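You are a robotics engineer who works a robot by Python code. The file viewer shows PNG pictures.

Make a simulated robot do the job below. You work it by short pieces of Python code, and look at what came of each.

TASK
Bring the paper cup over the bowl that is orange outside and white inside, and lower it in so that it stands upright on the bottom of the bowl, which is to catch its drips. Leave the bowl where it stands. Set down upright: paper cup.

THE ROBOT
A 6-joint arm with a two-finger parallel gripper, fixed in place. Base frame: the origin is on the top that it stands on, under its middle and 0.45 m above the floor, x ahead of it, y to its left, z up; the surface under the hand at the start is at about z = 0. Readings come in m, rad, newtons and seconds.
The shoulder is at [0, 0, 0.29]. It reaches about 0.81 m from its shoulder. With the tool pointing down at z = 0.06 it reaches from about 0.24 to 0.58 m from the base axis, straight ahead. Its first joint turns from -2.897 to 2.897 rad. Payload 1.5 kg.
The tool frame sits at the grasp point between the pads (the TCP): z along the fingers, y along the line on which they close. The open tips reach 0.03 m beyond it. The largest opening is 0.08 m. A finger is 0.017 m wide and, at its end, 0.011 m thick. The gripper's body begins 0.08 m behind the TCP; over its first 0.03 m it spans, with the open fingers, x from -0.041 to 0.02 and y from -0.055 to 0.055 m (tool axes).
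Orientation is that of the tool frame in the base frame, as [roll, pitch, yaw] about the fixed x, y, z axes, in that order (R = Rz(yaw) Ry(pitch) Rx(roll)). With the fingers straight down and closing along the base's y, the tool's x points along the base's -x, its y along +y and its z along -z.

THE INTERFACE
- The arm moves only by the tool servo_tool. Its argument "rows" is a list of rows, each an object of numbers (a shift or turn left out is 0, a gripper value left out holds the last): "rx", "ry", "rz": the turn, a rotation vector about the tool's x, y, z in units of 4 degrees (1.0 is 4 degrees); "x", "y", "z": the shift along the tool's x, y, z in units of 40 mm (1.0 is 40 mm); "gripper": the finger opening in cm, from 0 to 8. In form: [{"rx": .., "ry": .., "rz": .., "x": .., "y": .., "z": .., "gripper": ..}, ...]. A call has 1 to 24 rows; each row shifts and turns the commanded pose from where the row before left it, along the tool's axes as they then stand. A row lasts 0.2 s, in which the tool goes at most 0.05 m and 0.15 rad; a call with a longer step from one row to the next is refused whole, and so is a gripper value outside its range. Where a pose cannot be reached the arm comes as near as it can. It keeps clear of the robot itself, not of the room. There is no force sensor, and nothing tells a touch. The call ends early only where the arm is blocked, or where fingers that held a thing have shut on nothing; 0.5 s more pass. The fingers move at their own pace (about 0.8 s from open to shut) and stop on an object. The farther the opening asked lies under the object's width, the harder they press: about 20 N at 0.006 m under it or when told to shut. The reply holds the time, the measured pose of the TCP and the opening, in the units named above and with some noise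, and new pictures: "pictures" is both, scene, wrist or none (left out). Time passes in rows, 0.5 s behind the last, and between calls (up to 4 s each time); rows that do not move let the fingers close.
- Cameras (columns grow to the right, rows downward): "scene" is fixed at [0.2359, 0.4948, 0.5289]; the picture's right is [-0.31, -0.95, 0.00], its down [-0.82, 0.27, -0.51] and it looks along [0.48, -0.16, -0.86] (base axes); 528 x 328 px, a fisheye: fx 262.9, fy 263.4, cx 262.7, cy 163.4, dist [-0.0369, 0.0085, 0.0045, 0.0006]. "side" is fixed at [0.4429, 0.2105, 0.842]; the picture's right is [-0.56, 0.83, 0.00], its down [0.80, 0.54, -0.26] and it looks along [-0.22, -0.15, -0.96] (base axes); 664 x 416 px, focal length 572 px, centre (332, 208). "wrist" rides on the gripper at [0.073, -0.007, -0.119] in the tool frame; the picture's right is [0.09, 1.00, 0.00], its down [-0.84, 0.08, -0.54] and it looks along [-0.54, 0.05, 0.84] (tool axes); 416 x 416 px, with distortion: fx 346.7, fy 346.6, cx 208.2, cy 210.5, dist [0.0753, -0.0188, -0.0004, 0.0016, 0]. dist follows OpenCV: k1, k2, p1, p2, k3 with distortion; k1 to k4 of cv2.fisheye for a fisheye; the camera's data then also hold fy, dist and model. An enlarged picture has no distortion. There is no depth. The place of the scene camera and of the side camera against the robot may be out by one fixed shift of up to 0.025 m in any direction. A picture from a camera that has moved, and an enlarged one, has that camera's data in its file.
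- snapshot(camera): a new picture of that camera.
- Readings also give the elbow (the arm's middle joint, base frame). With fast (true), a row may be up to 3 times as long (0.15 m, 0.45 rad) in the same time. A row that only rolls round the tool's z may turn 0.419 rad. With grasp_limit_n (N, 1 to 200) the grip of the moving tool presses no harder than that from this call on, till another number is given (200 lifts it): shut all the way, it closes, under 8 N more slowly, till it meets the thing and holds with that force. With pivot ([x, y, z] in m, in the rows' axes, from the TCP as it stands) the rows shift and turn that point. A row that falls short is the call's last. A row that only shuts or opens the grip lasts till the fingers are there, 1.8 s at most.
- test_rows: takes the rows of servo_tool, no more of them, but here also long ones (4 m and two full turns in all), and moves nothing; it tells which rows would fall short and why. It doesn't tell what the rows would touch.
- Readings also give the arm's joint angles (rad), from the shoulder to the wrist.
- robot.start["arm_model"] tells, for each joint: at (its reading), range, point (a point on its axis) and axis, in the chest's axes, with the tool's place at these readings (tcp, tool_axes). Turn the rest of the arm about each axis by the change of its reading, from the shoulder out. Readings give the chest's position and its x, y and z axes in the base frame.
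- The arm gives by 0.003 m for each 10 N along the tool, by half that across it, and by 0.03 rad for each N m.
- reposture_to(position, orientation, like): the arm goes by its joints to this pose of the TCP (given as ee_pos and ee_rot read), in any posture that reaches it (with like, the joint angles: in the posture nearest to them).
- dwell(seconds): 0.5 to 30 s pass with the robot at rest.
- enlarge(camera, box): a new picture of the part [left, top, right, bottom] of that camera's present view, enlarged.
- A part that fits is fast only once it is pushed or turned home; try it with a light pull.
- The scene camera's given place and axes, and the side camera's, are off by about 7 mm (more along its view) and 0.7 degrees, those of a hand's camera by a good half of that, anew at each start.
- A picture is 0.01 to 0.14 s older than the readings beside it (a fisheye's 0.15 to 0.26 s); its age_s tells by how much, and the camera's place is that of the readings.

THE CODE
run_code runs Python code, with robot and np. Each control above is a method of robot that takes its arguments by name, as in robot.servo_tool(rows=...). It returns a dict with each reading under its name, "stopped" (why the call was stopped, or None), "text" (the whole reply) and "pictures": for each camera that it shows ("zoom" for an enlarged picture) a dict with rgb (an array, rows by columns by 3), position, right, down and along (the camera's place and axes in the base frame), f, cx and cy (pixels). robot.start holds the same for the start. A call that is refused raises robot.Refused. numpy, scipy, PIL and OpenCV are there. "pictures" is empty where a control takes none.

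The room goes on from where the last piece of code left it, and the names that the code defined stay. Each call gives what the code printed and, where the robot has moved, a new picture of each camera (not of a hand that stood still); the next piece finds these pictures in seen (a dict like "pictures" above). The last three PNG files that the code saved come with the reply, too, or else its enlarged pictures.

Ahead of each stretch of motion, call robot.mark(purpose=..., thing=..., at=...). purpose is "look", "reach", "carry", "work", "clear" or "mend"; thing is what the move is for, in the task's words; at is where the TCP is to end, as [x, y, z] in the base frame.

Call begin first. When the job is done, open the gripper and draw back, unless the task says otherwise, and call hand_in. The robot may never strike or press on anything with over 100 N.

Request:
begin()

```text
The code runs in /workdir/runs/start0.
time_s: 0.0
ee_pos: [0.4056, 0.1041, 0.2761]
ee_rot: [3.141, 0.001, 3.141]
finger_gap: 0.08
joint angles: [-0.25, 0.393, 0.0, 1.48, -0.438, 1.506, -0.188]
elbow: [0.1374, 0.0353, 0.5553]
chest position: [0.0012, 0.0008, 0.2892]
chest axes: [[1.0, 0.0002, 0.0], [-0.0002, 1.0, 0.0], [0.0, 0.0, 1.0]]
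at 0 s; pictures: scene, wrist, side
```

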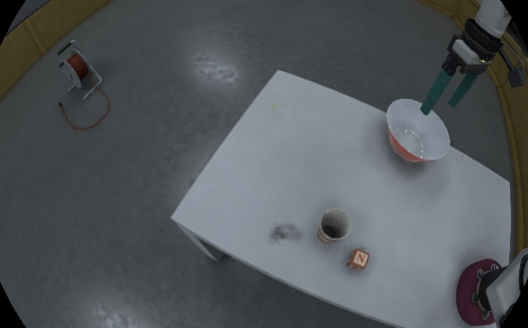

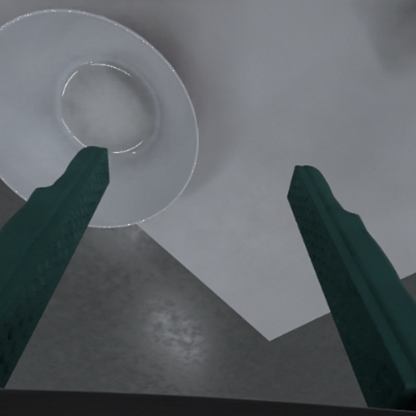

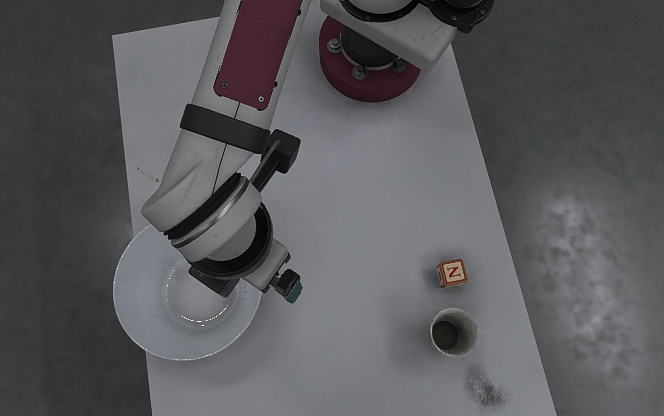

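```python
s=robot.start
print(s.keys())
print(s['text'])
print(s['arm_model'])
for k,v in s['pictures'].items():
    print(k,{a:b for a,b in v.items() if a!='rgb'})
z1=robot.enlarge(camera='scene',box=[300,190,390,280])
z2=robot.enlarge(camera='side',box=[400,245,520,365])
z3=robot.enlarge(camera='scene',box=[370,85,470,185])
for z in (z1,z2,z3):
    print({a:b for a,b in z['pictures']['zoom'].items() if a!='rgb'}, z['pictures']['zoom']['rgb'].shape)
```

```text
dict_keys(['stopped', 'text', 'time_s', 'ee_pos', 'ee_rot', 'finger_gap', 'joint angles', 'elbow', 'chest position', 'chest axes', 'pictures', 'arm_model'])
time_s: 0.0
ee_pos: [0.4056, 0.1041, 0.2761]
ee_rot: [3.141, 0.001, 3.141]
finger_gap: 0.08
joint angles: [-0.25, 0.393, 0.0, 1.48, -0.438, 1.506, -0.188]
elbow: [0.1374, 0.0353, 0.5553]
chest position: [0.0012, 0.0008, 0.2892]
chest axes: [[1.0, 0.0002, 0.0], [-0.0002, 1.0, 0.0], [0.0, 0.0, 1.0]]
{'at': [-0.24888, 0.39322, 0.0, 1.48004, -0.43895, 1.50587, -0.18919], 'range': [[-2.86234, 2.86234], [-1.46608, 2.05949], [0.0, 0.0], [0.03491, 2.56563], [-2.86234, 2.86234], [-2.86234, 2.86234], [-3.00197, 3.00197]], 'point': [[0.0, 0.0, -0.1], [0.0, 0.0, 0.0], [0.0334, 0.0085, 0.0832], [0.1383, 0.0351, 0.2656], [0.2298, 0.0584, 0.2676], [0.406, 0.1032, 0.2109], [0.4061, 0.1031, 0.1409]], 'axis': [[0.0, 0.0, -1.0], [-0.2463, 0.9692, 0.0], [0.0, 0.0, 0.0], [-0.2463, 0.9692, 0.0], [0.9252, 0.2351, -0.2979], [0.1635, 0.8503, -0.5003], [0.0012, -0.0003, -1.0]], 'slides': [False, False, False, False, False, False, False], 'tcp': [0.4063, 0.1031, -0.0141], 'tool_axes': [[-1.0, 0.0, -0.0012], [0.0, 1.0, -0.0003], [0.0012, -0.0003, -1.0]]}
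scene {'position': array([0.2359, 0.4948, 0.5289]), 'right': array([-0.3078, -0.9515,  0.    ]), 'down': array([-0.8211,  0.2656, -0.5052]), 'along': array([ 0.4807, -0.1555, -0.863 ]), 'f': 262.9, 'cx': 262.7, 'cy': 163.4, 'fy': 263.4, 'dist': array([-0.0369,  0.0085,  0.0045,  0.0006]), 'model': 'fisheye', 'age_s': 0.174}
wrist {'position': array([0.3328, 0.0962, 0.3948]), 'right': array([-9.080e-02,  9.958e-01, -8.000e-04]), 'down': array([0.8358, 0.0766, 0.5436]), 'along': array([ 0.5415,  0.0486, -0.8393]), 'f': 346.7, 'cx': 208.2, 'cy': 210.5, 'fy': 346.6, 'dist': array([ 0.0753, -0.0188, -0.0004,  0.0016,  0.    ]), 'model': 'radial', 'age_s': 0.031}
side {'position': array([0.4429, 0.2105, 0.842 ]), 'right': array([-0.5571,  0.8304,  0.    ]), 'down': array([ 0.8008,  0.5372, -0.2647]), 'along': array([-0.2198, -0.1475, -0.9643]), 'f': 571.5, 'cx': 332.0, 'cy': 208.0, 'age_s': 0.106}
{'position': array([0.2359, 0.4948, 0.5289]), 'right': array([-0.3078, -0.9515,  0.    ]), 'down': array([-0.8211,  0.2656, -0.5052]), 'along': array([ 0.4807, -0.1555, -0.863 ]), 'f': 1212.5, 'cx': -174.3, 'cy': -119.2, 'age_s': 0.174} (528, 528, 3)
{'position': array([0.4429, 0.2105, 0.842 ]), 'right': array([-0.5571,  0.8304,  0.    ]), 'down': array([ 0.8008,  0.5372, -0.2647]), 'along': array([-0.2198, -0.1475, -0.9643]), 'f': 1981.1, 'cx': -111.7, 'cy': -128.3, 'age_s': 0.106} (416, 664, 3)
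{'position': array([0.2359, 0.4948, 0.5289]), 'right': array([-0.3078, -0.9515,  0.    ]), 'down': array([-0.8211,  0.2656, -0.5052]), 'along': array([ 0.4807, -0.1555, -0.863 ]), 'f': 810.5, 'cx': -354.0, 'cy': 386.4, 'age_s': 0.174} (528, 528, 3)
at 0 s; pictures: 002_zoom.png, 003_zoom.png, 004_zoom.png
```

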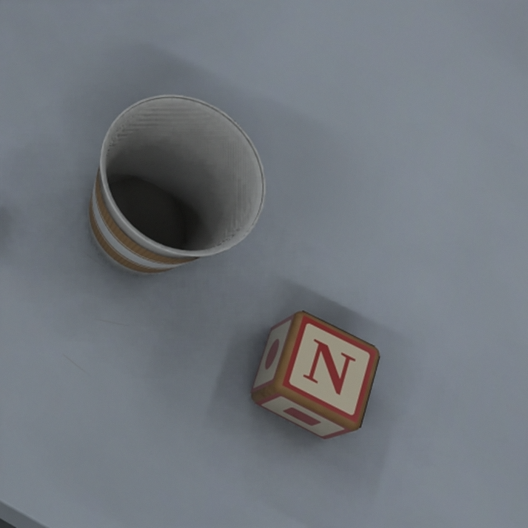

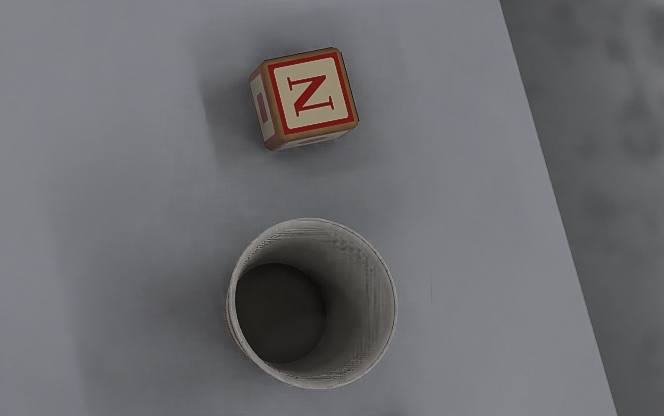

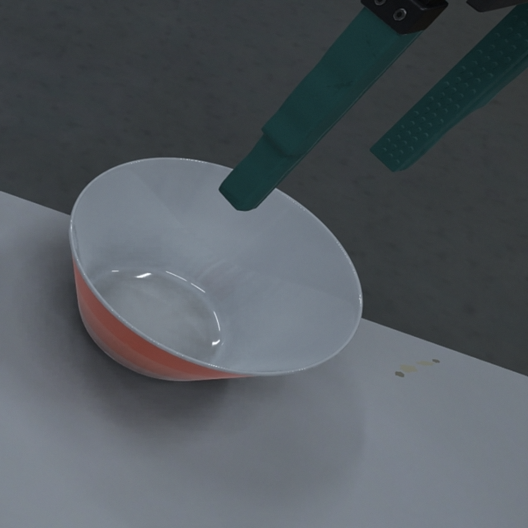

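```python
import cv2
from PIL import Image
Z={}
def zoom(name,cam,box):
    r=robot.enlarge(camera=cam,box=box); p=r['pictures']['zoom']; Z[name]=p
    print(name,{a:b for a,b in p.items() if a in('f','cx','cy','fy')}, p['rgb'].shape)
    return p
zoom('cup_scene','scene',[310,200,360,250])
zoom('cup_side','side',[400,295,512,365])
zoom('bowl_side','side',[60,210,316,370])
```

```text
cup_scene {'f': 1969.7, 'cx': -318.5, 'cy': -232.3} (528, 528, 3)
cup_side {'f': 3388.0, 'cx': -403.1, 'cy': -515.3} (416, 664, 3)
bowl_side {'f': 1482.3, 'cx': 705.5, 'cy': -4.7} (416, 664, 3)
at 0 s; pictures: 005_zoom.png, 006_zoom.png, 007_zoom.png
```

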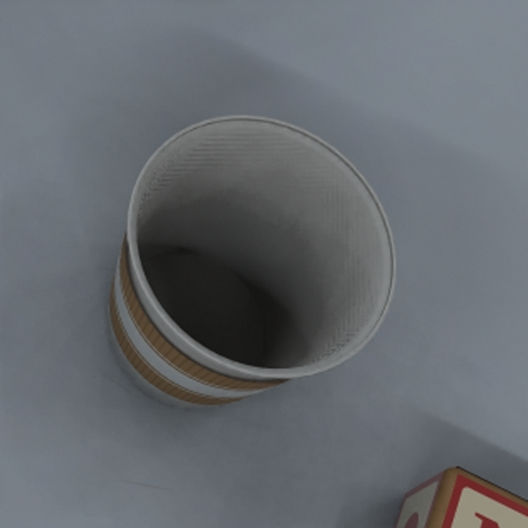

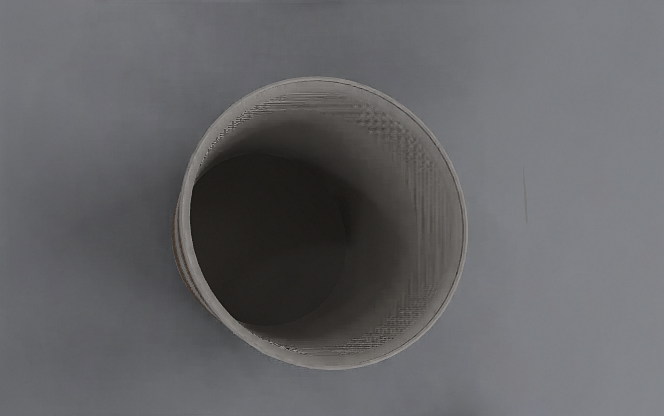

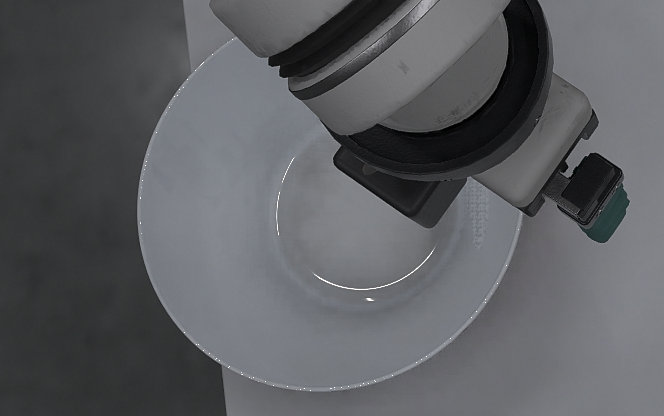

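```python
Z['bowl_scene']=z3['pictures']['zoom']
zoom('fing_scene','scene',[410,60,480,130])
zoom('base_side','side',[290,0,466,110])
zoom('bowl_wrist','wrist',[0,0,240,240])
```

```text
fing_scene {'f': 900.7, 'cx': -576.9, 'cy': 591.6} (528, 528, 3)
base_side {'f': 2156.0, 'cx': 158.5, 'cy': 784.7} (416, 664, 3)
bowl_wrist {'f': 612.1, 'cx': 359.9, 'cy': 363.2} (416, 416, 3)
at 0 s; pictures: 008_zoom.png, 009_zoom.png, 010_zoom.png
```

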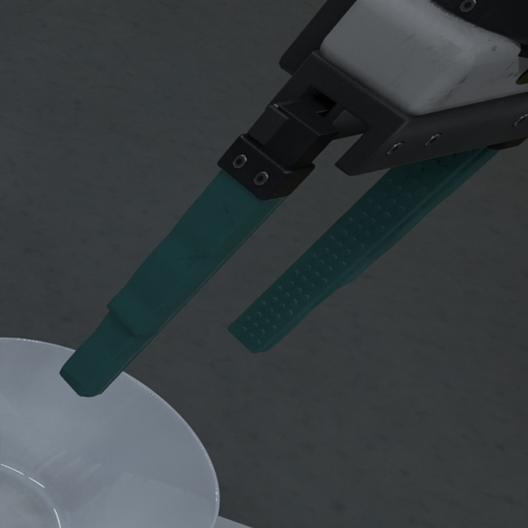

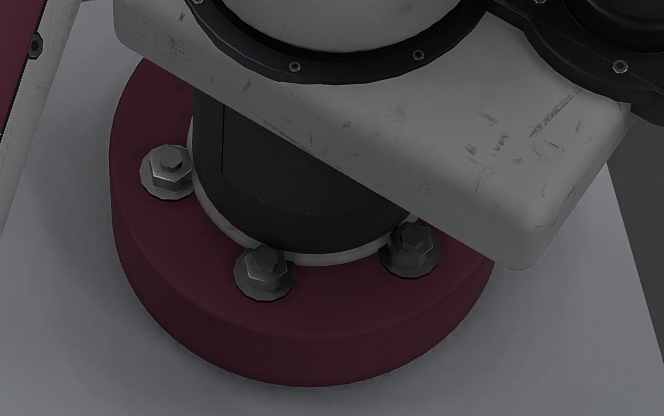

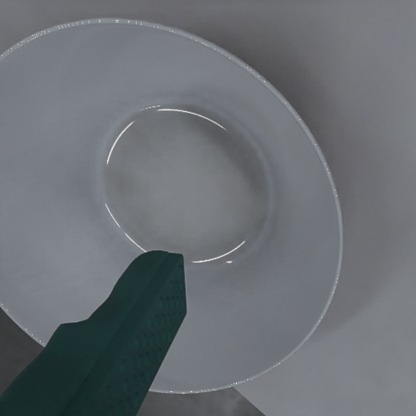

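```python
from scipy.optimize import least_squares
from scipy.spatial.transform import Rotation as Rot
def ray(p,u,v):
    d=np.array(p['along'])+np.array(p['right'])*(u-p['cx'])/p['f']+np.array(p['down'])*(v-p['cy'])/p.get('fy',p['f'])
    return d/np.linalg.norm(d)
def proj(p,X,off=np.zeros(3)):
    d=np.atleast_2d(X)-(np.array(p['position'])+off)
    z=d@p['along']
    return np.c_[p['cx']+p['f']*(d@p['right'])/z,p['cy']+p.get('fy',p['f'])*(d@p['down'])/z]
def onz(p,pts,z,off=np.zeros(3)):
    o=np.array(p['position'])+off
    return np.array([o+ray(p,*q)*(z-o[2])/ray(p,*q)[2] for q in pts])
def circ(P):
    A=np.c_[2*P[:,0],2*P[:,1],np.ones(len(P))]; b=P[:,0]**2+P[:,1]**2
    c=np.linalg.lstsq(A,b,rcond=None)[0]; r=np.sqrt(c[2]+c[0]**2+c[1]**2)
    return np.array([c[0],c[1],r,np.std(np.hypot(P[:,0]-c[0],P[:,1]-c[1]))])
np.set_printoptions(precision=4,suppress=True)
PT={'cup_scene':[(240,115),(300,128),(350,163),(385,215),(396,270),(380,328),(335,366),(280,378),(220,369),(175,340),(140,290),(127,230),(140,173),(185,130)],
'cup_side':[(320,77),(400,103),(450,165),(467,235),(440,315),(380,361),(335,370),(270,355),(215,312),(182,250),(183,185),(215,120),(265,87)],
'bowl_side':[(235,38),(180,90),(145,160),(137,210),(152,282),(200,350),(260,383),(320,391),(400,375),(470,322),(510,255),(522,215)],
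'bowl_scene':[(160,157),(100,172),(72,210),(70,240),(90,285),(130,330),(180,359),(240,374),(290,373),(340,350),(362,305),(350,260),(320,220),(280,190)],
'bowl_wrist':[(0,55),(50,28),(105,18),(170,28),(240,60),(300,122),(335,190),(342,245),(325,315),(280,367),(235,386),(185,393),(0,306),(40,343)]}
for n in PT:
    print(n)
    for z in (0.05,0.06,0.07,0.08,0.09,0.1,0.11,0.12):
        print(z,circ(onz(Z[n],PT[n],z)))
ee=np.array(s['ee_pos'])
for dy in (0.051,0.04,-0.04,-0.051):
    for dx in (-0.0085,0.0085):
        print(dx,dy,proj(Z['fing_scene'],ee+[dx,dy,-0.03]))
print('base',circ(onz(Z['base_side'],[(120,265),(150,318),(200,360),(260,382),(310,387),(380,375),(440,341),(480,295)],0)))
```

```text
cup_scene
0.05 [0.3292 0.3145 0.033  0.0003]
0.06 [0.3273 0.3183 0.0323 0.0003]
0.07 [0.3253 0.3221 0.0317 0.0003]
0.08 [0.3234 0.3258 0.031  0.0003]
0.09 [0.3214 0.3296 0.0303 0.0003]
0.1 [0.3195 0.3334 0.0296 0.0003]
0.11 [0.3175 0.3371 0.0289 0.0003]
0.12 [0.3156 0.3409 0.0282 0.0003]
cup_side
0.05 [0.315  0.3247 0.0328 0.0002]
0.06 [0.3166 0.3232 0.0324 0.0002]
0.07 [0.3182 0.3218 0.032  0.0002]
0.08 [0.3199 0.3203 0.0315 0.0002]
0.09 [0.3215 0.3189 0.0311 0.0002]
0.1 [0.3231 0.3175 0.0307 0.0002]
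0.11 [0.3247 0.316  0.0303 0.0002]
0.12 [0.3263 0.3146 0.0299 0.0002]
bowl_side
0.05 [ 0.4647 -0.016   0.1028  0.0003]
0.06 [ 0.4645 -0.0131  0.1015  0.0003]
0.07 [ 0.4642 -0.0103  0.1002  0.0003]
0.08 [ 0.4639 -0.0074  0.0989  0.0003]
0.09 [ 0.4636 -0.0045  0.0976  0.0003]
0.1 [ 0.4634 -0.0017  0.0963  0.0003]
0.11 [0.4631 0.0012 0.095  0.0003]
0.12 [0.4628 0.004  0.0937 0.0003]
bowl_scene
0.05 [ 0.4792 -0.0325  0.1043  0.0009]
0.06 [ 0.4741 -0.0214  0.1022  0.0009]
0.07 [ 0.4691 -0.0104  0.1     0.0009]
0.08 [0.464  0.0006 0.0978 0.0009]
0.09 [0.4589 0.0116 0.0956 0.0008]
0.1 [0.4538 0.0226 0.0935 0.0008]
0.11 [0.4487 0.0336 0.0913 0.0008]
0.12 [0.4437 0.0446 0.0891 0.0008]
bowl_wrist
0.05 [ 0.4786 -0.015   0.1135  0.0006]
0.06 [ 0.4743 -0.0118  0.1102  0.0005]
0.07 [ 0.4701 -0.0085  0.107   0.0005]
0.08 [ 0.4659 -0.0053  0.1037  0.0005]
0.09 [ 0.4617 -0.0021  0.1004  0.0005]
0.1 [0.4574 0.0011 0.0971 0.0005]
0.11 [0.4532 0.0044 0.0938 0.0005]
0.12 [0.449  0.0076 0.0905 0.0004]
-0.0085 0.051 [[ 81.3764 399.8121]]
0.0085 0.051 [[ 54.9939 371.043 ]]
-0.0085 0.04 [[103.4494 393.6872]]
0.0085 0.04 [[ 76.7149 365.1765]]
-0.0085 -0.04 [[258.1335 350.7652]]
0.0085 -0.04 [[229.0509 324.0327]]
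-0.0085 -0.051 [[278.6313 345.0774]]
0.0085 -0.051 [[249.2531 318.5764]]
base [-0.0016 -0.0107  0.0856  0.0003]
at 0 s; pictures: none, as the robot has not moved
```

```python
def save(name,img,g=1.0,sc=1):
    a=(255*(np.clip(img/255.,0,1))**g).astype(np.uint8)
    a=cv2.resize(a,None,fx=sc,fy=sc,interpolation=cv2.INTER_CUBIC)
    Image.fromarray(a).save(name)
save('a.png',Z['cup_scene']['rgb']*1.6,0.6,2)
save('b.png',Z['cup_side']['rgb']*1.8,0.55,1.5)
print('block',onz(z2['pictures']['zoom'],[(311,93)],0.035,np.array([0.0016,0.0107,0])),onz(z1['pictures']['zoom'],[(330,369)],0.035))
print(circ(onz(Z['cup_scene'],[(108,322),(114,352),(135,383),(165,402),(200,408)],0)))
```

```text
block [[0.2421 0.294  0.035 ]] [[0.2461 0.289  0.035 ]]
[0.324  0.3253 0.0204 0.    ]
at 0 s; pictures: a.png, b.png
```

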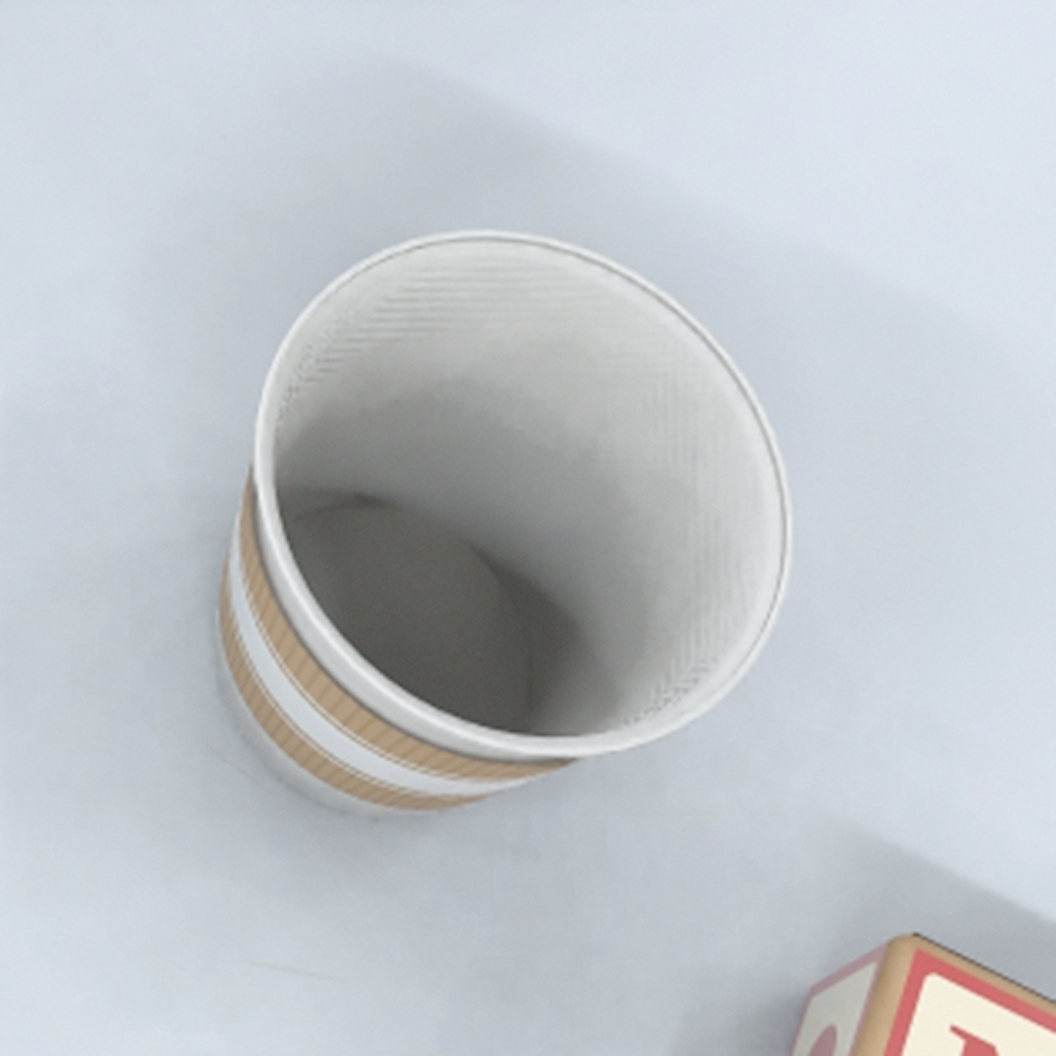

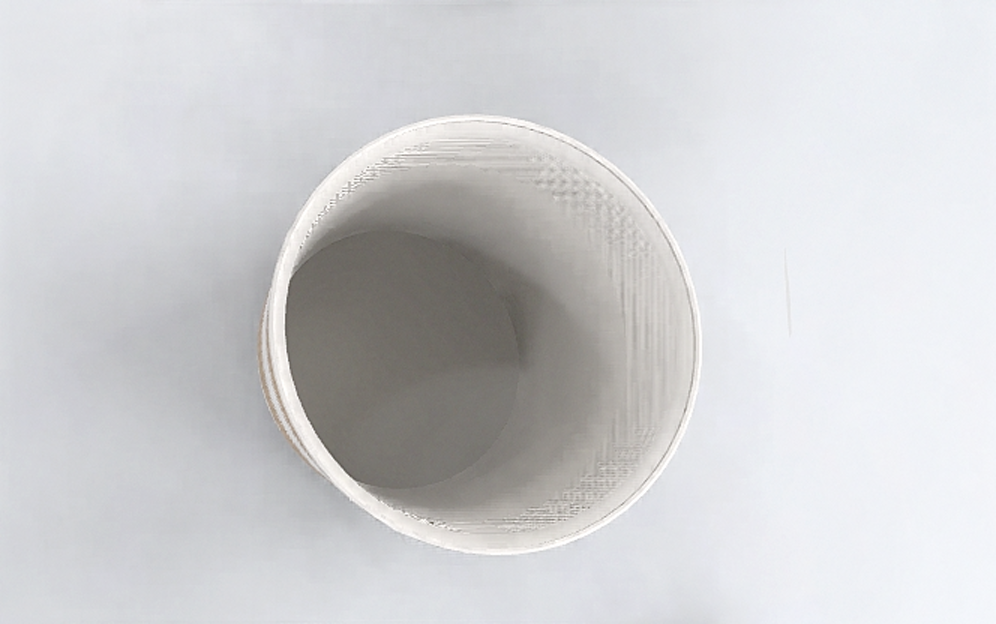

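```python
RD=np.diag([-1.,1.,-1.])
cmd={'p':np.array(s['ee_pos'],float),'R':RD.copy()}
def ease(n):
    t=np.arange(1,n+1)/n
    return 0.5-0.5*np.cos(np.pi*t)
def bez(C,n):
    C=np.array(C,float); from math import comb
    t=np.linspace(0,1,400)[:,None]; k=len(C)-1
    P=sum(comb(k,i)*t**i*(1-t)**(k-i)*C[i] for i in range(k+1))
    L=np.r_[0,np.cumsum(np.linalg.norm(np.diff(P,axis=0),axis=1))]
    return np.c_[[np.interp(ease(n)*L[-1],L,P[:,j]) for j in range(3)]].T
def mkrows(P,g=None):
    rows=[];p=cmd['p'].copy()
    for q in P:
        d=cmd['R'].T@(q-p)/0.04; p=q
        r={'x':float(d[0]),'y':float(d[1]),'z':float(d[2])}
        if g is not None: r['gripper']=g
        rows.append(r)
    return rows
def go(P,g=None,**kw):
    r=robot.servo_tool(rows=mkrows(P,g),**kw); cmd['p']=np.array(P[-1]); print(r['text']); return r
tgt=np.array([0.3225,0.328,0.15])
P=bez([cmd['p'],[0.3225,0.328,0.26],tgt],11)
t=robot.test_rows(rows=mkrows(np.r_[P,[[0.3225,0.328,0.07],[0.3225,0.328,0.21],[0.461,0,0.21],[0.461,0,0.075]]]))
print(t['text'])
```

```text
every row is in reach
at 0 s; pictures: scene, wrist, side
```

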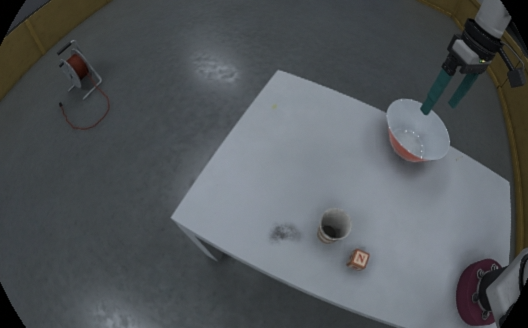

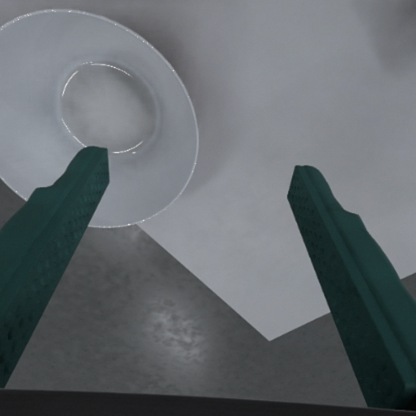

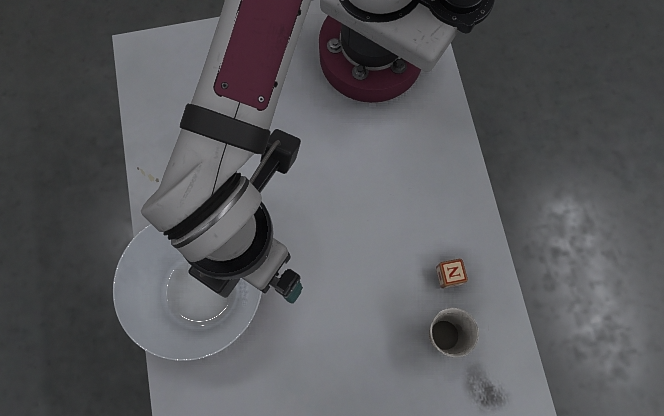

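```python
robot.mark(purpose='reach',thing='paper cup',at=tgt.tolist())
r=go(P,8)
zoom('cup_w1','wrist',[90,0,330,240])
zoom('bowl_side2','side',[60,210,316,370])
zoom('cup_scene1','scene',[290,160,410,280])
```

```text
time_s: 2.6
ee_pos: [0.3231, 0.326, 0.1469]
ee_rot: [-3.14, 0.0, 3.141]
finger_gap: 0.08
joint angles: [-0.791, 0.681, 0.0, 1.491, -0.312, 1.14, 0.482]
elbow: [0.1497, 0.1491, 0.5051]
joints allow a turn about the tool's z of: [2.443, -3.491]
chest position: [0.0012, 0.0008, 0.2892]
chest axes: [[1.0, 0.0, 0.0], [0.0, 1.0, 0.0], [0.0, 0.0, 1.0]]
cup_w1 {'f': 606.4, 'cx': 205.1, 'cy': 360.7} (416, 416, 3)
bowl_side2 {'f': 1482.3, 'cx': 705.5, 'cy': -4.7} (416, 664, 3)
cup_scene1 {'f': 891.5, 'cx': -93.1, 'cy': 25.1} (528, 528, 3)
at 3 s; pictures: scene, wrist, side, 014_zoom.png, 015_zoom.png, 016_zoom.png
```

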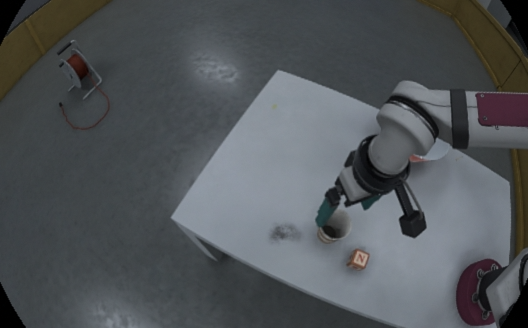

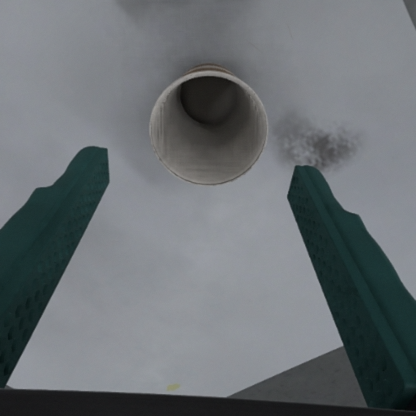

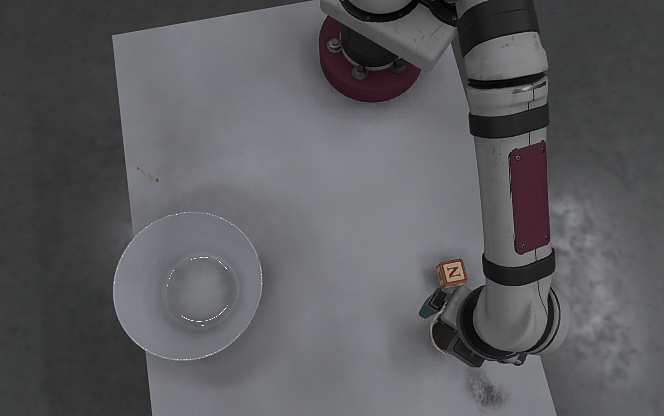

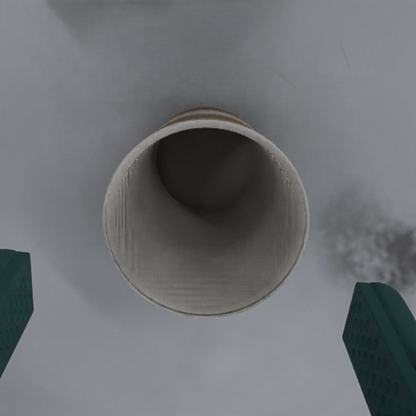

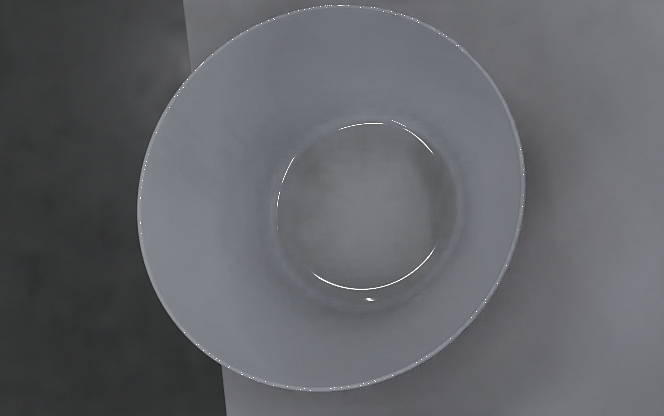

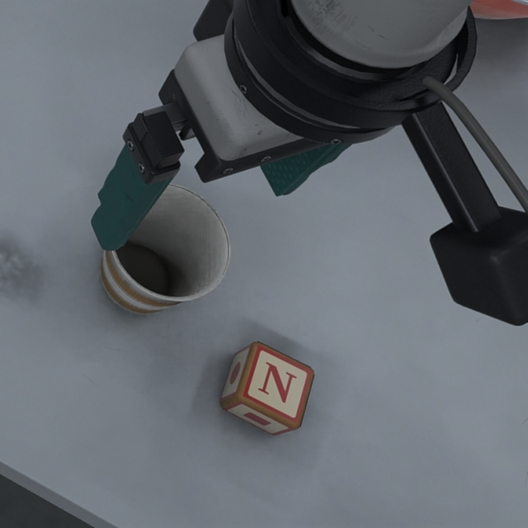

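```python
PT['cup_w1']=[(205,119),(250,128),(285,156),(305,190),(309,222),(298,262),(270,295),(235,313),(200,317),(160,307),(125,280),(106,245),(103,212),(115,172),(140,143),(170,126)]
print({k:v for k,v in Z['cup_w1'].items() if k!='rgb'})
for z in (0.07,0.075,0.08,0.085,0.09,0.095):
    print(z,circ(onz(Z['cup_w1'],PT['cup_w1'],z)),circ(onz(Z['cup_scene'],PT['cup_scene'],z)),circ(onz(Z['cup_side'],PT['cup_side'],z)))
for z in (0,0.005,0.01):
    print('floor',z,circ(onz(Z['cup_w1'],[(157,150),(157,170),(165,190),(180,203),(205,211),(235,203),(250,185)],z)),
      circ(onz(Z['cup_side'],np.array([(335,242),(390,230),(450,244),(495,283),(518,350),(500,425),(450,475),(390,489)])/1.5,z)))
q=robot.snapshot(camera='wrist'); print(q['text'])
ee=np.array(r['ee_pos'])
for dy in (0.04,-0.04):
    for dx in (-0.0085,0.0085):
        print(dx,dy,proj(Z['cup_w1'],ee+[dx,dy,-0.03]),proj(Z['cup_scene1'],ee+[dx,dy,-0.03]))
```

```text
{'position': array([0.2493, 0.3204, 0.2656]), 'right': array([-0.0923,  0.9957, -0.0013]), 'down': array([0.836 , 0.0782, 0.5431]), 'along': array([ 0.5408,  0.049 , -0.8397]), 'f': 606.4, 'cx': 205.1, 'cy': 360.7, 'age_s': 0.04}
0.07 [0.3221 0.3271 0.0344 0.0001] [0.3253 0.3221 0.0317 0.0003] [0.3182 0.3218 0.032  0.0002]
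0.075 [0.3202 0.3269 0.0336 0.0001] [0.3243 0.324  0.0313 0.0003] [0.319  0.3211 0.0317 0.0002]
0.08 [0.3183 0.3268 0.0327 0.0001] [0.3234 0.3258 0.031  0.0003] [0.3199 0.3203 0.0315 0.0002]
0.085 [0.3165 0.3266 0.0318 0.0001] [0.3224 0.3277 0.0306 0.0003] [0.3207 0.3196 0.0313 0.0002]
0.09 [0.3146 0.3264 0.0309 0.0001] [0.3214 0.3296 0.0303 0.0003] [0.3215 0.3189 0.0311 0.0002]
0.095 [0.3128 0.3262 0.03   0.0001] [0.3204 0.3315 0.0299 0.0003] [0.3223 0.3182 0.0309 0.0002]
floor 0 [0.319  0.3271 0.0217 0.0002] [0.3185 0.3216 0.0204 0.0003]
floor 0.005 [0.3177 0.327  0.0213 0.0002] [0.3193 0.3209 0.0203 0.0003]
floor 0.01 [0.3164 0.3268 0.0209 0.0002] [0.32   0.3202 0.0202 0.0003]
taken
-0.0085 0.04 [[352.8432 276.3097]] [[118.94   260.8244]]
0.0085 0.04 [[339.3833 331.0515]] [[103.7649 226.7378]]
-0.0085 -0.04 [[ 51.7287 250.2866]] [[272.098  209.4572]]
0.0085 -0.04 [[ 54.4632 307.7349]] [[254.4742 177.3147]]
at 3 s; pictures: none, as the robot has not moved
```

```python
cmd['p']=np.array([0.3227,0.3267,0.1470])
G=np.array([0.3175,0.3295,0.072])
robot.mark(purpose='reach',thing='paper cup',at=G.tolist())
r=go(bez([cmd['p'],[G[0],G[1],0.125],[G[0],G[1],0.11],G],6),8)
zoom('cup_w2','wrist',[40,90,370,416])
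zoom('cup_scene2','scene',[295,180,385,270])
```

```text
time_s: 4.3
ee_pos: [0.3174, 0.3309, 0.0729]
ee_rot: [3.141, 0.0, 3.141]
finger_gap: 0.08
joint angles: [-0.805, 0.813, 0.0, 1.539, -0.244, 0.922, 0.562]
elbow: [0.1656, 0.1711, 0.476]
joints allow a turn about the tool's z of: [2.443, -3.491]
chest position: [0.0012, 0.0008, 0.2892]
chest axes: [[1.0, 0.0, 0.0], [0.0, 1.0, 0.0], [0.0, 0.0, 1.0]]
cup_w2 {'f': 444.2, 'cx': 212.3, 'cy': 155.7} (416, 416, 3)
cup_scene2 {'f': 1257.7, 'cx': -156.0, 'cy': -73.3} (528, 528, 3)
at 4 s; pictures: scene, wrist, side, 020_zoom.png, 021_zoom.png
```

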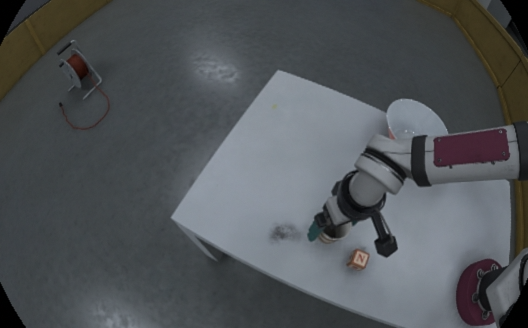

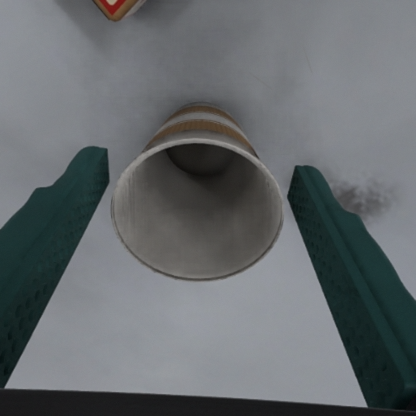

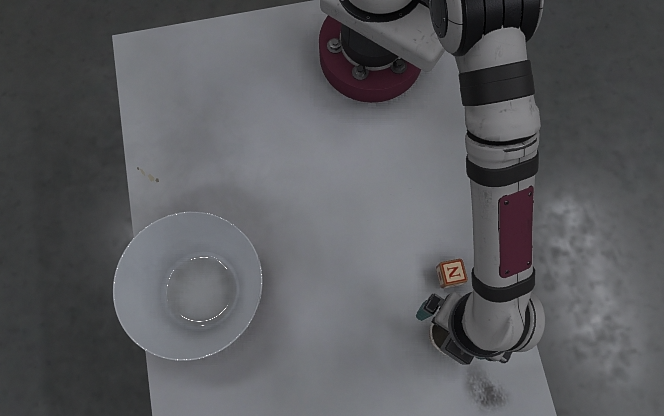

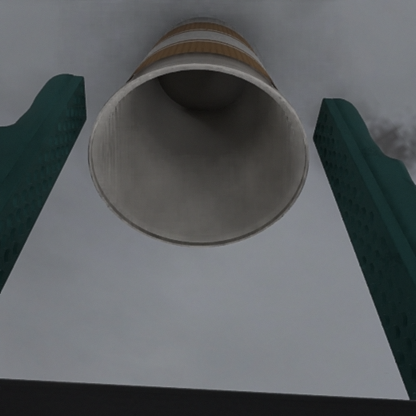

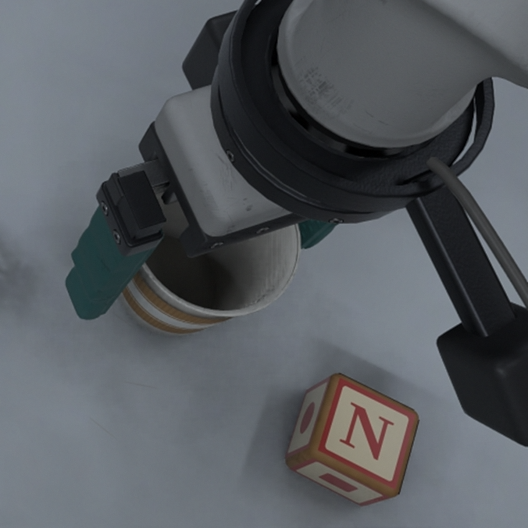

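```python
PT['cup_w2']=[(200,63),(240,70),(275,90),(298,120),(308,155),(300,192),(275,222),(240,241),(200,246),(160,240),(120,217),(95,185),(88,150),(98,115),(125,86),(160,68)]
print({k:v for k,v in Z['cup_w2'].items() if k!='rgb'})
for z in (0.07,0.075,0.08,0.085,0.09,0.095):
    print(z,circ(onz(Z['cup_w2'],PT['cup_w2'],z)),circ(onz(Z['cup_w1'],PT['cup_w1'],z)))
p=Z['cup_w2'];o=np.array(p['position'])
ee=o+np.array([0.073,0.007,-0.119]); print(ee)
for dy,pts in ((0.042,[(323,99),(313,138),(410,399),(416,245)]),(-0.045,[(84,77),(86,117),(0,293),(0,202)])):
    for q in pts:
        d=ray(p,*q); X=o+d*(ee[1]+dy-o[1])/d[1]; print(q,X-ee)
```

```text
{'position': array([0.2442, 0.3236, 0.1916]), 'right': array([-0.0919,  0.9957, -0.0018]), 'down': array([0.8363, 0.0782, 0.5428]), 'along': array([ 0.5407,  0.0485, -0.8399]), 'f': 444.2, 'cx': 212.3, 'cy': 155.7, 'age_s': 0.039}
0.07 [0.3273 0.3265 0.0361 0.0002] [0.3221 0.3271 0.0344 0.0001]
0.075 [0.3239 0.3264 0.0346 0.0002] [0.3202 0.3269 0.0336 0.0001]
0.08 [0.3205 0.3263 0.0332 0.0002] [0.3183 0.3268 0.0327 0.0001]
0.085 [0.3171 0.3261 0.0317 0.0002] [0.3165 0.3266 0.0318 0.0001]
0.09 [0.3137 0.326  0.0302 0.0002] [0.3146 0.3264 0.0309 0.0001]
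0.095 [0.3102 0.3259 0.0287 0.0001] [0.3128 0.3262 0.03   0.0001]
[0.3172 0.3306 0.0726]
(323, 99) [-0.0027  0.042  -0.0365]
(313, 138) [ 0.0149  0.042  -0.0368]
(410, 399) [0.0148 0.042  0.0692]
(416, 245) [-0.0103  0.042   0.0502]
(84, 77) [-0.01   -0.045  -0.0215]
(86, 117) [ 0.0048 -0.045  -0.0206]
(0, 293) [ 0.0065 -0.045   0.0557]
(0, 202) [-0.0121 -0.045   0.0481]
at 4 s; pictures: none, as the robot has not moved
```

```python
r=robot.servo_tool(rows=[{'gripper':0}],grasp_limit_n=4); print(r['text'])
zoom('cup_w3','wrist',[40,90,370,416])
zoom('cup_scene3','scene',[295,180,385,270])
```

```text
time_s: 6.0
ee_pos: [0.3173, 0.3309, 0.0727]
ee_rot: [3.141, 0.0, 3.141]
finger_gap: 0.0597
joint angles: [-0.805, 0.813, 0.0, 1.539, -0.244, 0.92, 0.562]
elbow: [0.1659, 0.1717, 0.4724]
joints allow a turn about the tool's z of: [2.443, -3.491]
chest position: [0.0012, 0.0008, 0.2892]
chest axes: [[1.0, 0.0, 0.0], [0.0, 1.0, 0.0], [0.0, 0.0, 1.0]]
cup_w3 {'f': 444.2, 'cx': 212.3, 'cy': 155.7} (416, 416, 3)
cup_scene3 {'f': 1257.7, 'cx': -156.0, 'cy': -73.3} (528, 528, 3)
at 6 s; pictures: scene, wrist, side, 024_zoom.png, 025_zoom.png
```

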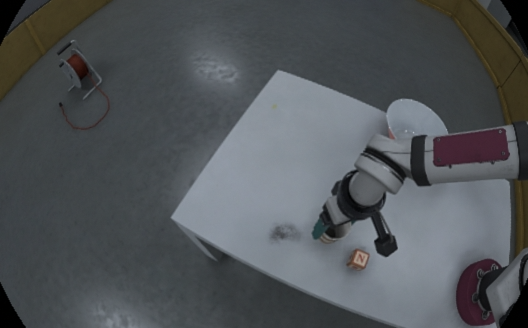

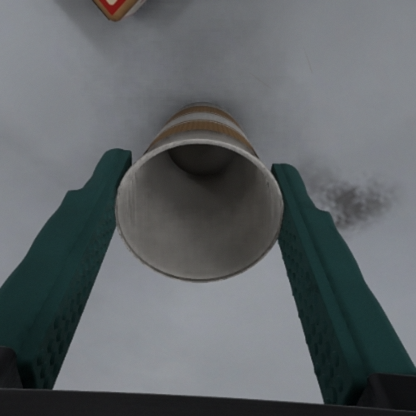

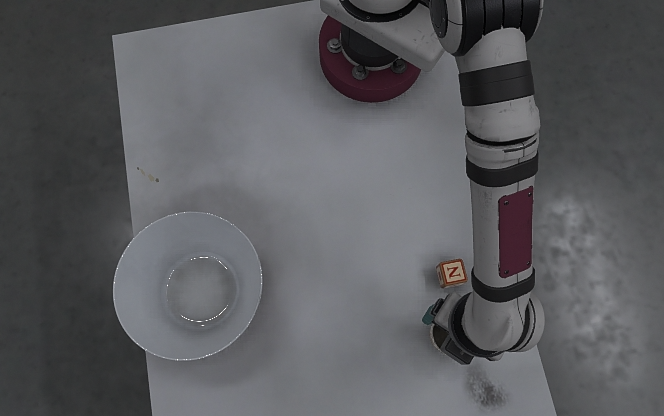

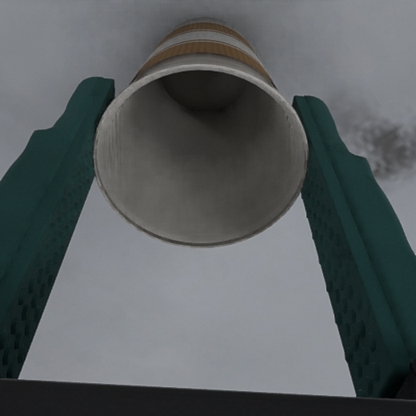

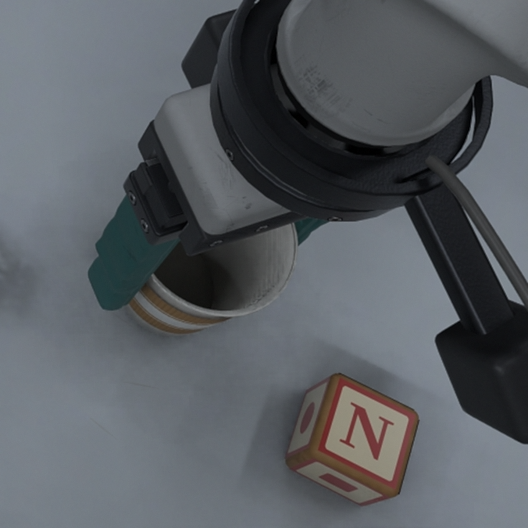

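```python
cmd['p']=np.array([0.3173,0.3305,0.0727])
B=np.array([0.461,0.004,0.195])
P=bez([cmd['p'],[0.3173,0.3305,0.25],[0.44,0.05,0.24],B],18)
print(np.c_[P,np.hypot(P[:,0]-B[0],P[:,1]-B[1])])
robot.mark(purpose='carry',thing='paper cup',at=B.tolist())
r=go(P)
zoom('w4','wrist',[0,0,416,416])
zoom('scene4','scene',[370,75,480,185])
zoom('side4','side',[60,210,316,370])
```

```text
[[0.3173 0.3305 0.076  0.3567]
 [0.3175 0.33   0.0859 0.3561]
 [0.3185 0.3277 0.1019 0.3537]
 [0.3211 0.3217 0.1228 0.3471]
 [0.3264 0.3096 0.1463 0.3339]
 [0.335  0.2901 0.1692 0.3127]
 [0.3464 0.264  0.1887 0.2841]
 [0.36   0.2331 0.2037 0.2504]
 [0.3747 0.1996 0.214  0.2138]
 [0.3898 0.1652 0.2202 0.1762]
 [0.4046 0.1314 0.2227 0.1394]
 [0.4185 0.0997 0.2223 0.1047]
 [0.4311 0.0712 0.2193 0.0735]
 [0.4419 0.0469 0.2146 0.0469]
 [0.4504 0.0276 0.2086 0.0259]
 [0.4565 0.014  0.2023 0.011 ]
 [0.4599 0.0064 0.1971 0.0026]
 [0.461  0.004  0.195  0.    ]]
time_s: 9.9
ee_pos: [0.4633, 0.0028, 0.1971]
ee_rot: [-3.141, 0.0, 3.14]
finger_gap: 0.0541
joint angles: [-0.007, 0.616, 0.0, 1.405, -0.372, 1.325, -0.365]
elbow: [0.1967, 0.0004, 0.5187]
joints allow a turn about the tool's z of: [3.316, -2.618]
chest position: [0.0012, 0.0008, 0.2892]
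chest axes: [[1.0, 0.0, 0.0], [0.0, 1.0, 0.0], [0.0, 0.0, 1.0]]
w4 {'f': 354.8, 'cx': 208.6, 'cy': 210.1} (416, 416, 3)
scene4 {'f': 694.1, 'cx': -303.2, 'cy': 393.7} (528, 528, 3)
side4 {'f': 1482.3, 'cx': 705.5, 'cy': -4.7} (416, 664, 3)
at 10 s; pictures: scene, wrist, side, 028_zoom.png, 029_zoom.png, 030_zoom.png
```

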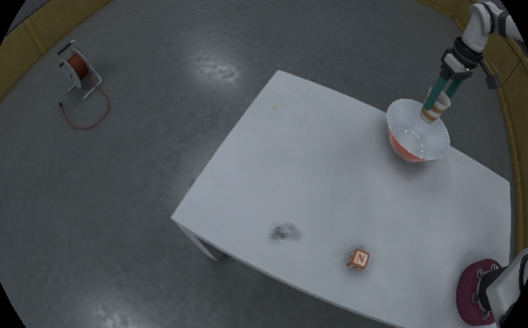

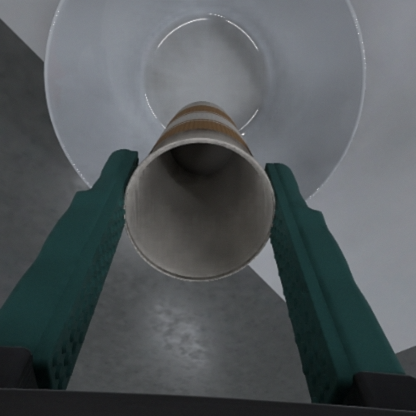

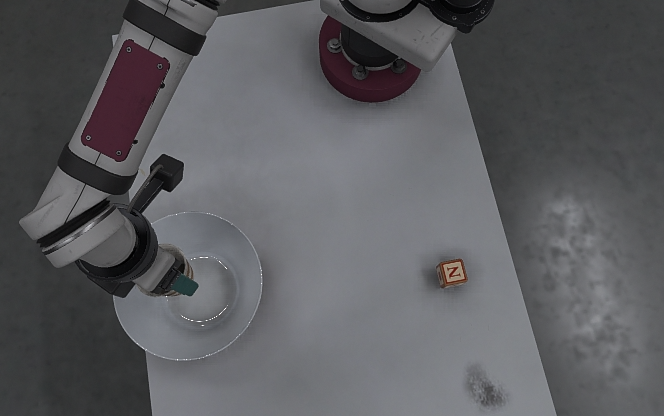

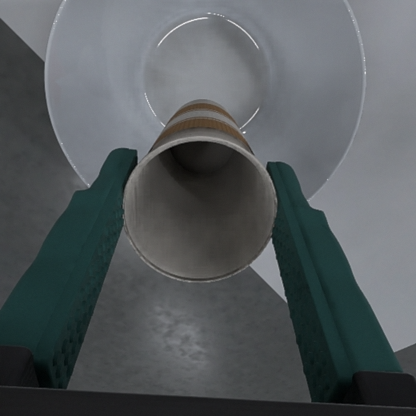

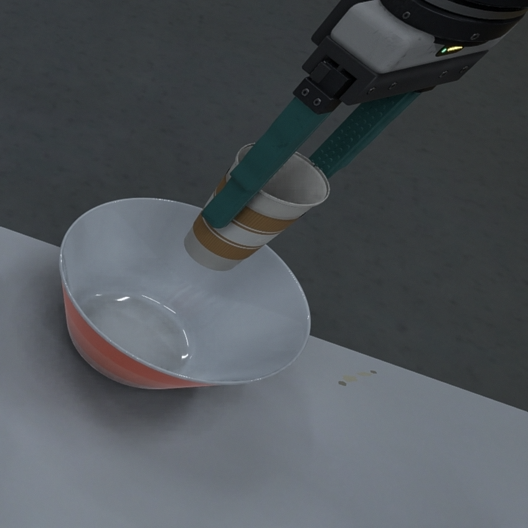

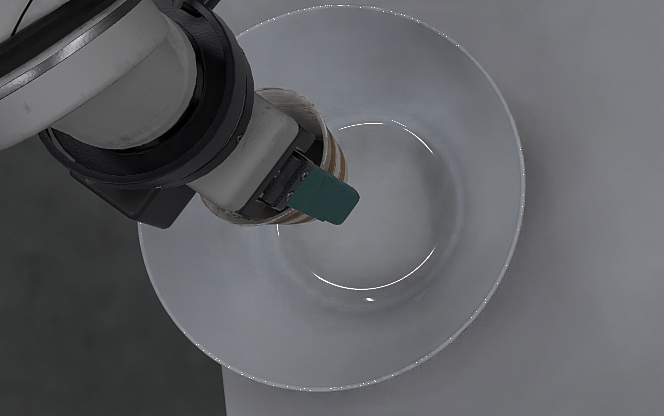

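```python
zoom('w5','wrist',[30,0,380,220])
zoom('w5b','wrist',[125,0,285,160])
zoom('scene5','scene',[380,112,440,172])
print({k:v for k,v in Z['w5'].items() if k!='rgb'})
save('a.png',Z['w5']['rgb']*1.5,1,2)
save('b.png',(Z['w5b']['rgb']-50.)*3,1,2)
save('c.png',Z['scene5']['rgb']*1.6,1,2)
```

```text
w5 {'f': 419.1, 'cx': 212.1, 'cy': 249.3} (416, 416, 3)
w5b {'f': 906.2, 'cx': 216.4, 'cy': 539.1} (416, 416, 3)
scene5 {'f': 1513.0, 'cx': -730.2, 'cy': 416.1} (528, 528, 3)
{'position': array([ 0.3888, -0.0035,  0.3169]), 'right': array([-0.0916,  0.9958, -0.0002]), 'down': array([0.8375, 0.0772, 0.541 ]), 'along': array([ 0.5388,  0.0493, -0.8411]), 'f': 419.1, 'cx': 212.1, 'cy': 249.3, 'age_s': 0.042}
at 10 s; pictures: a.png, b.png, c.png
```

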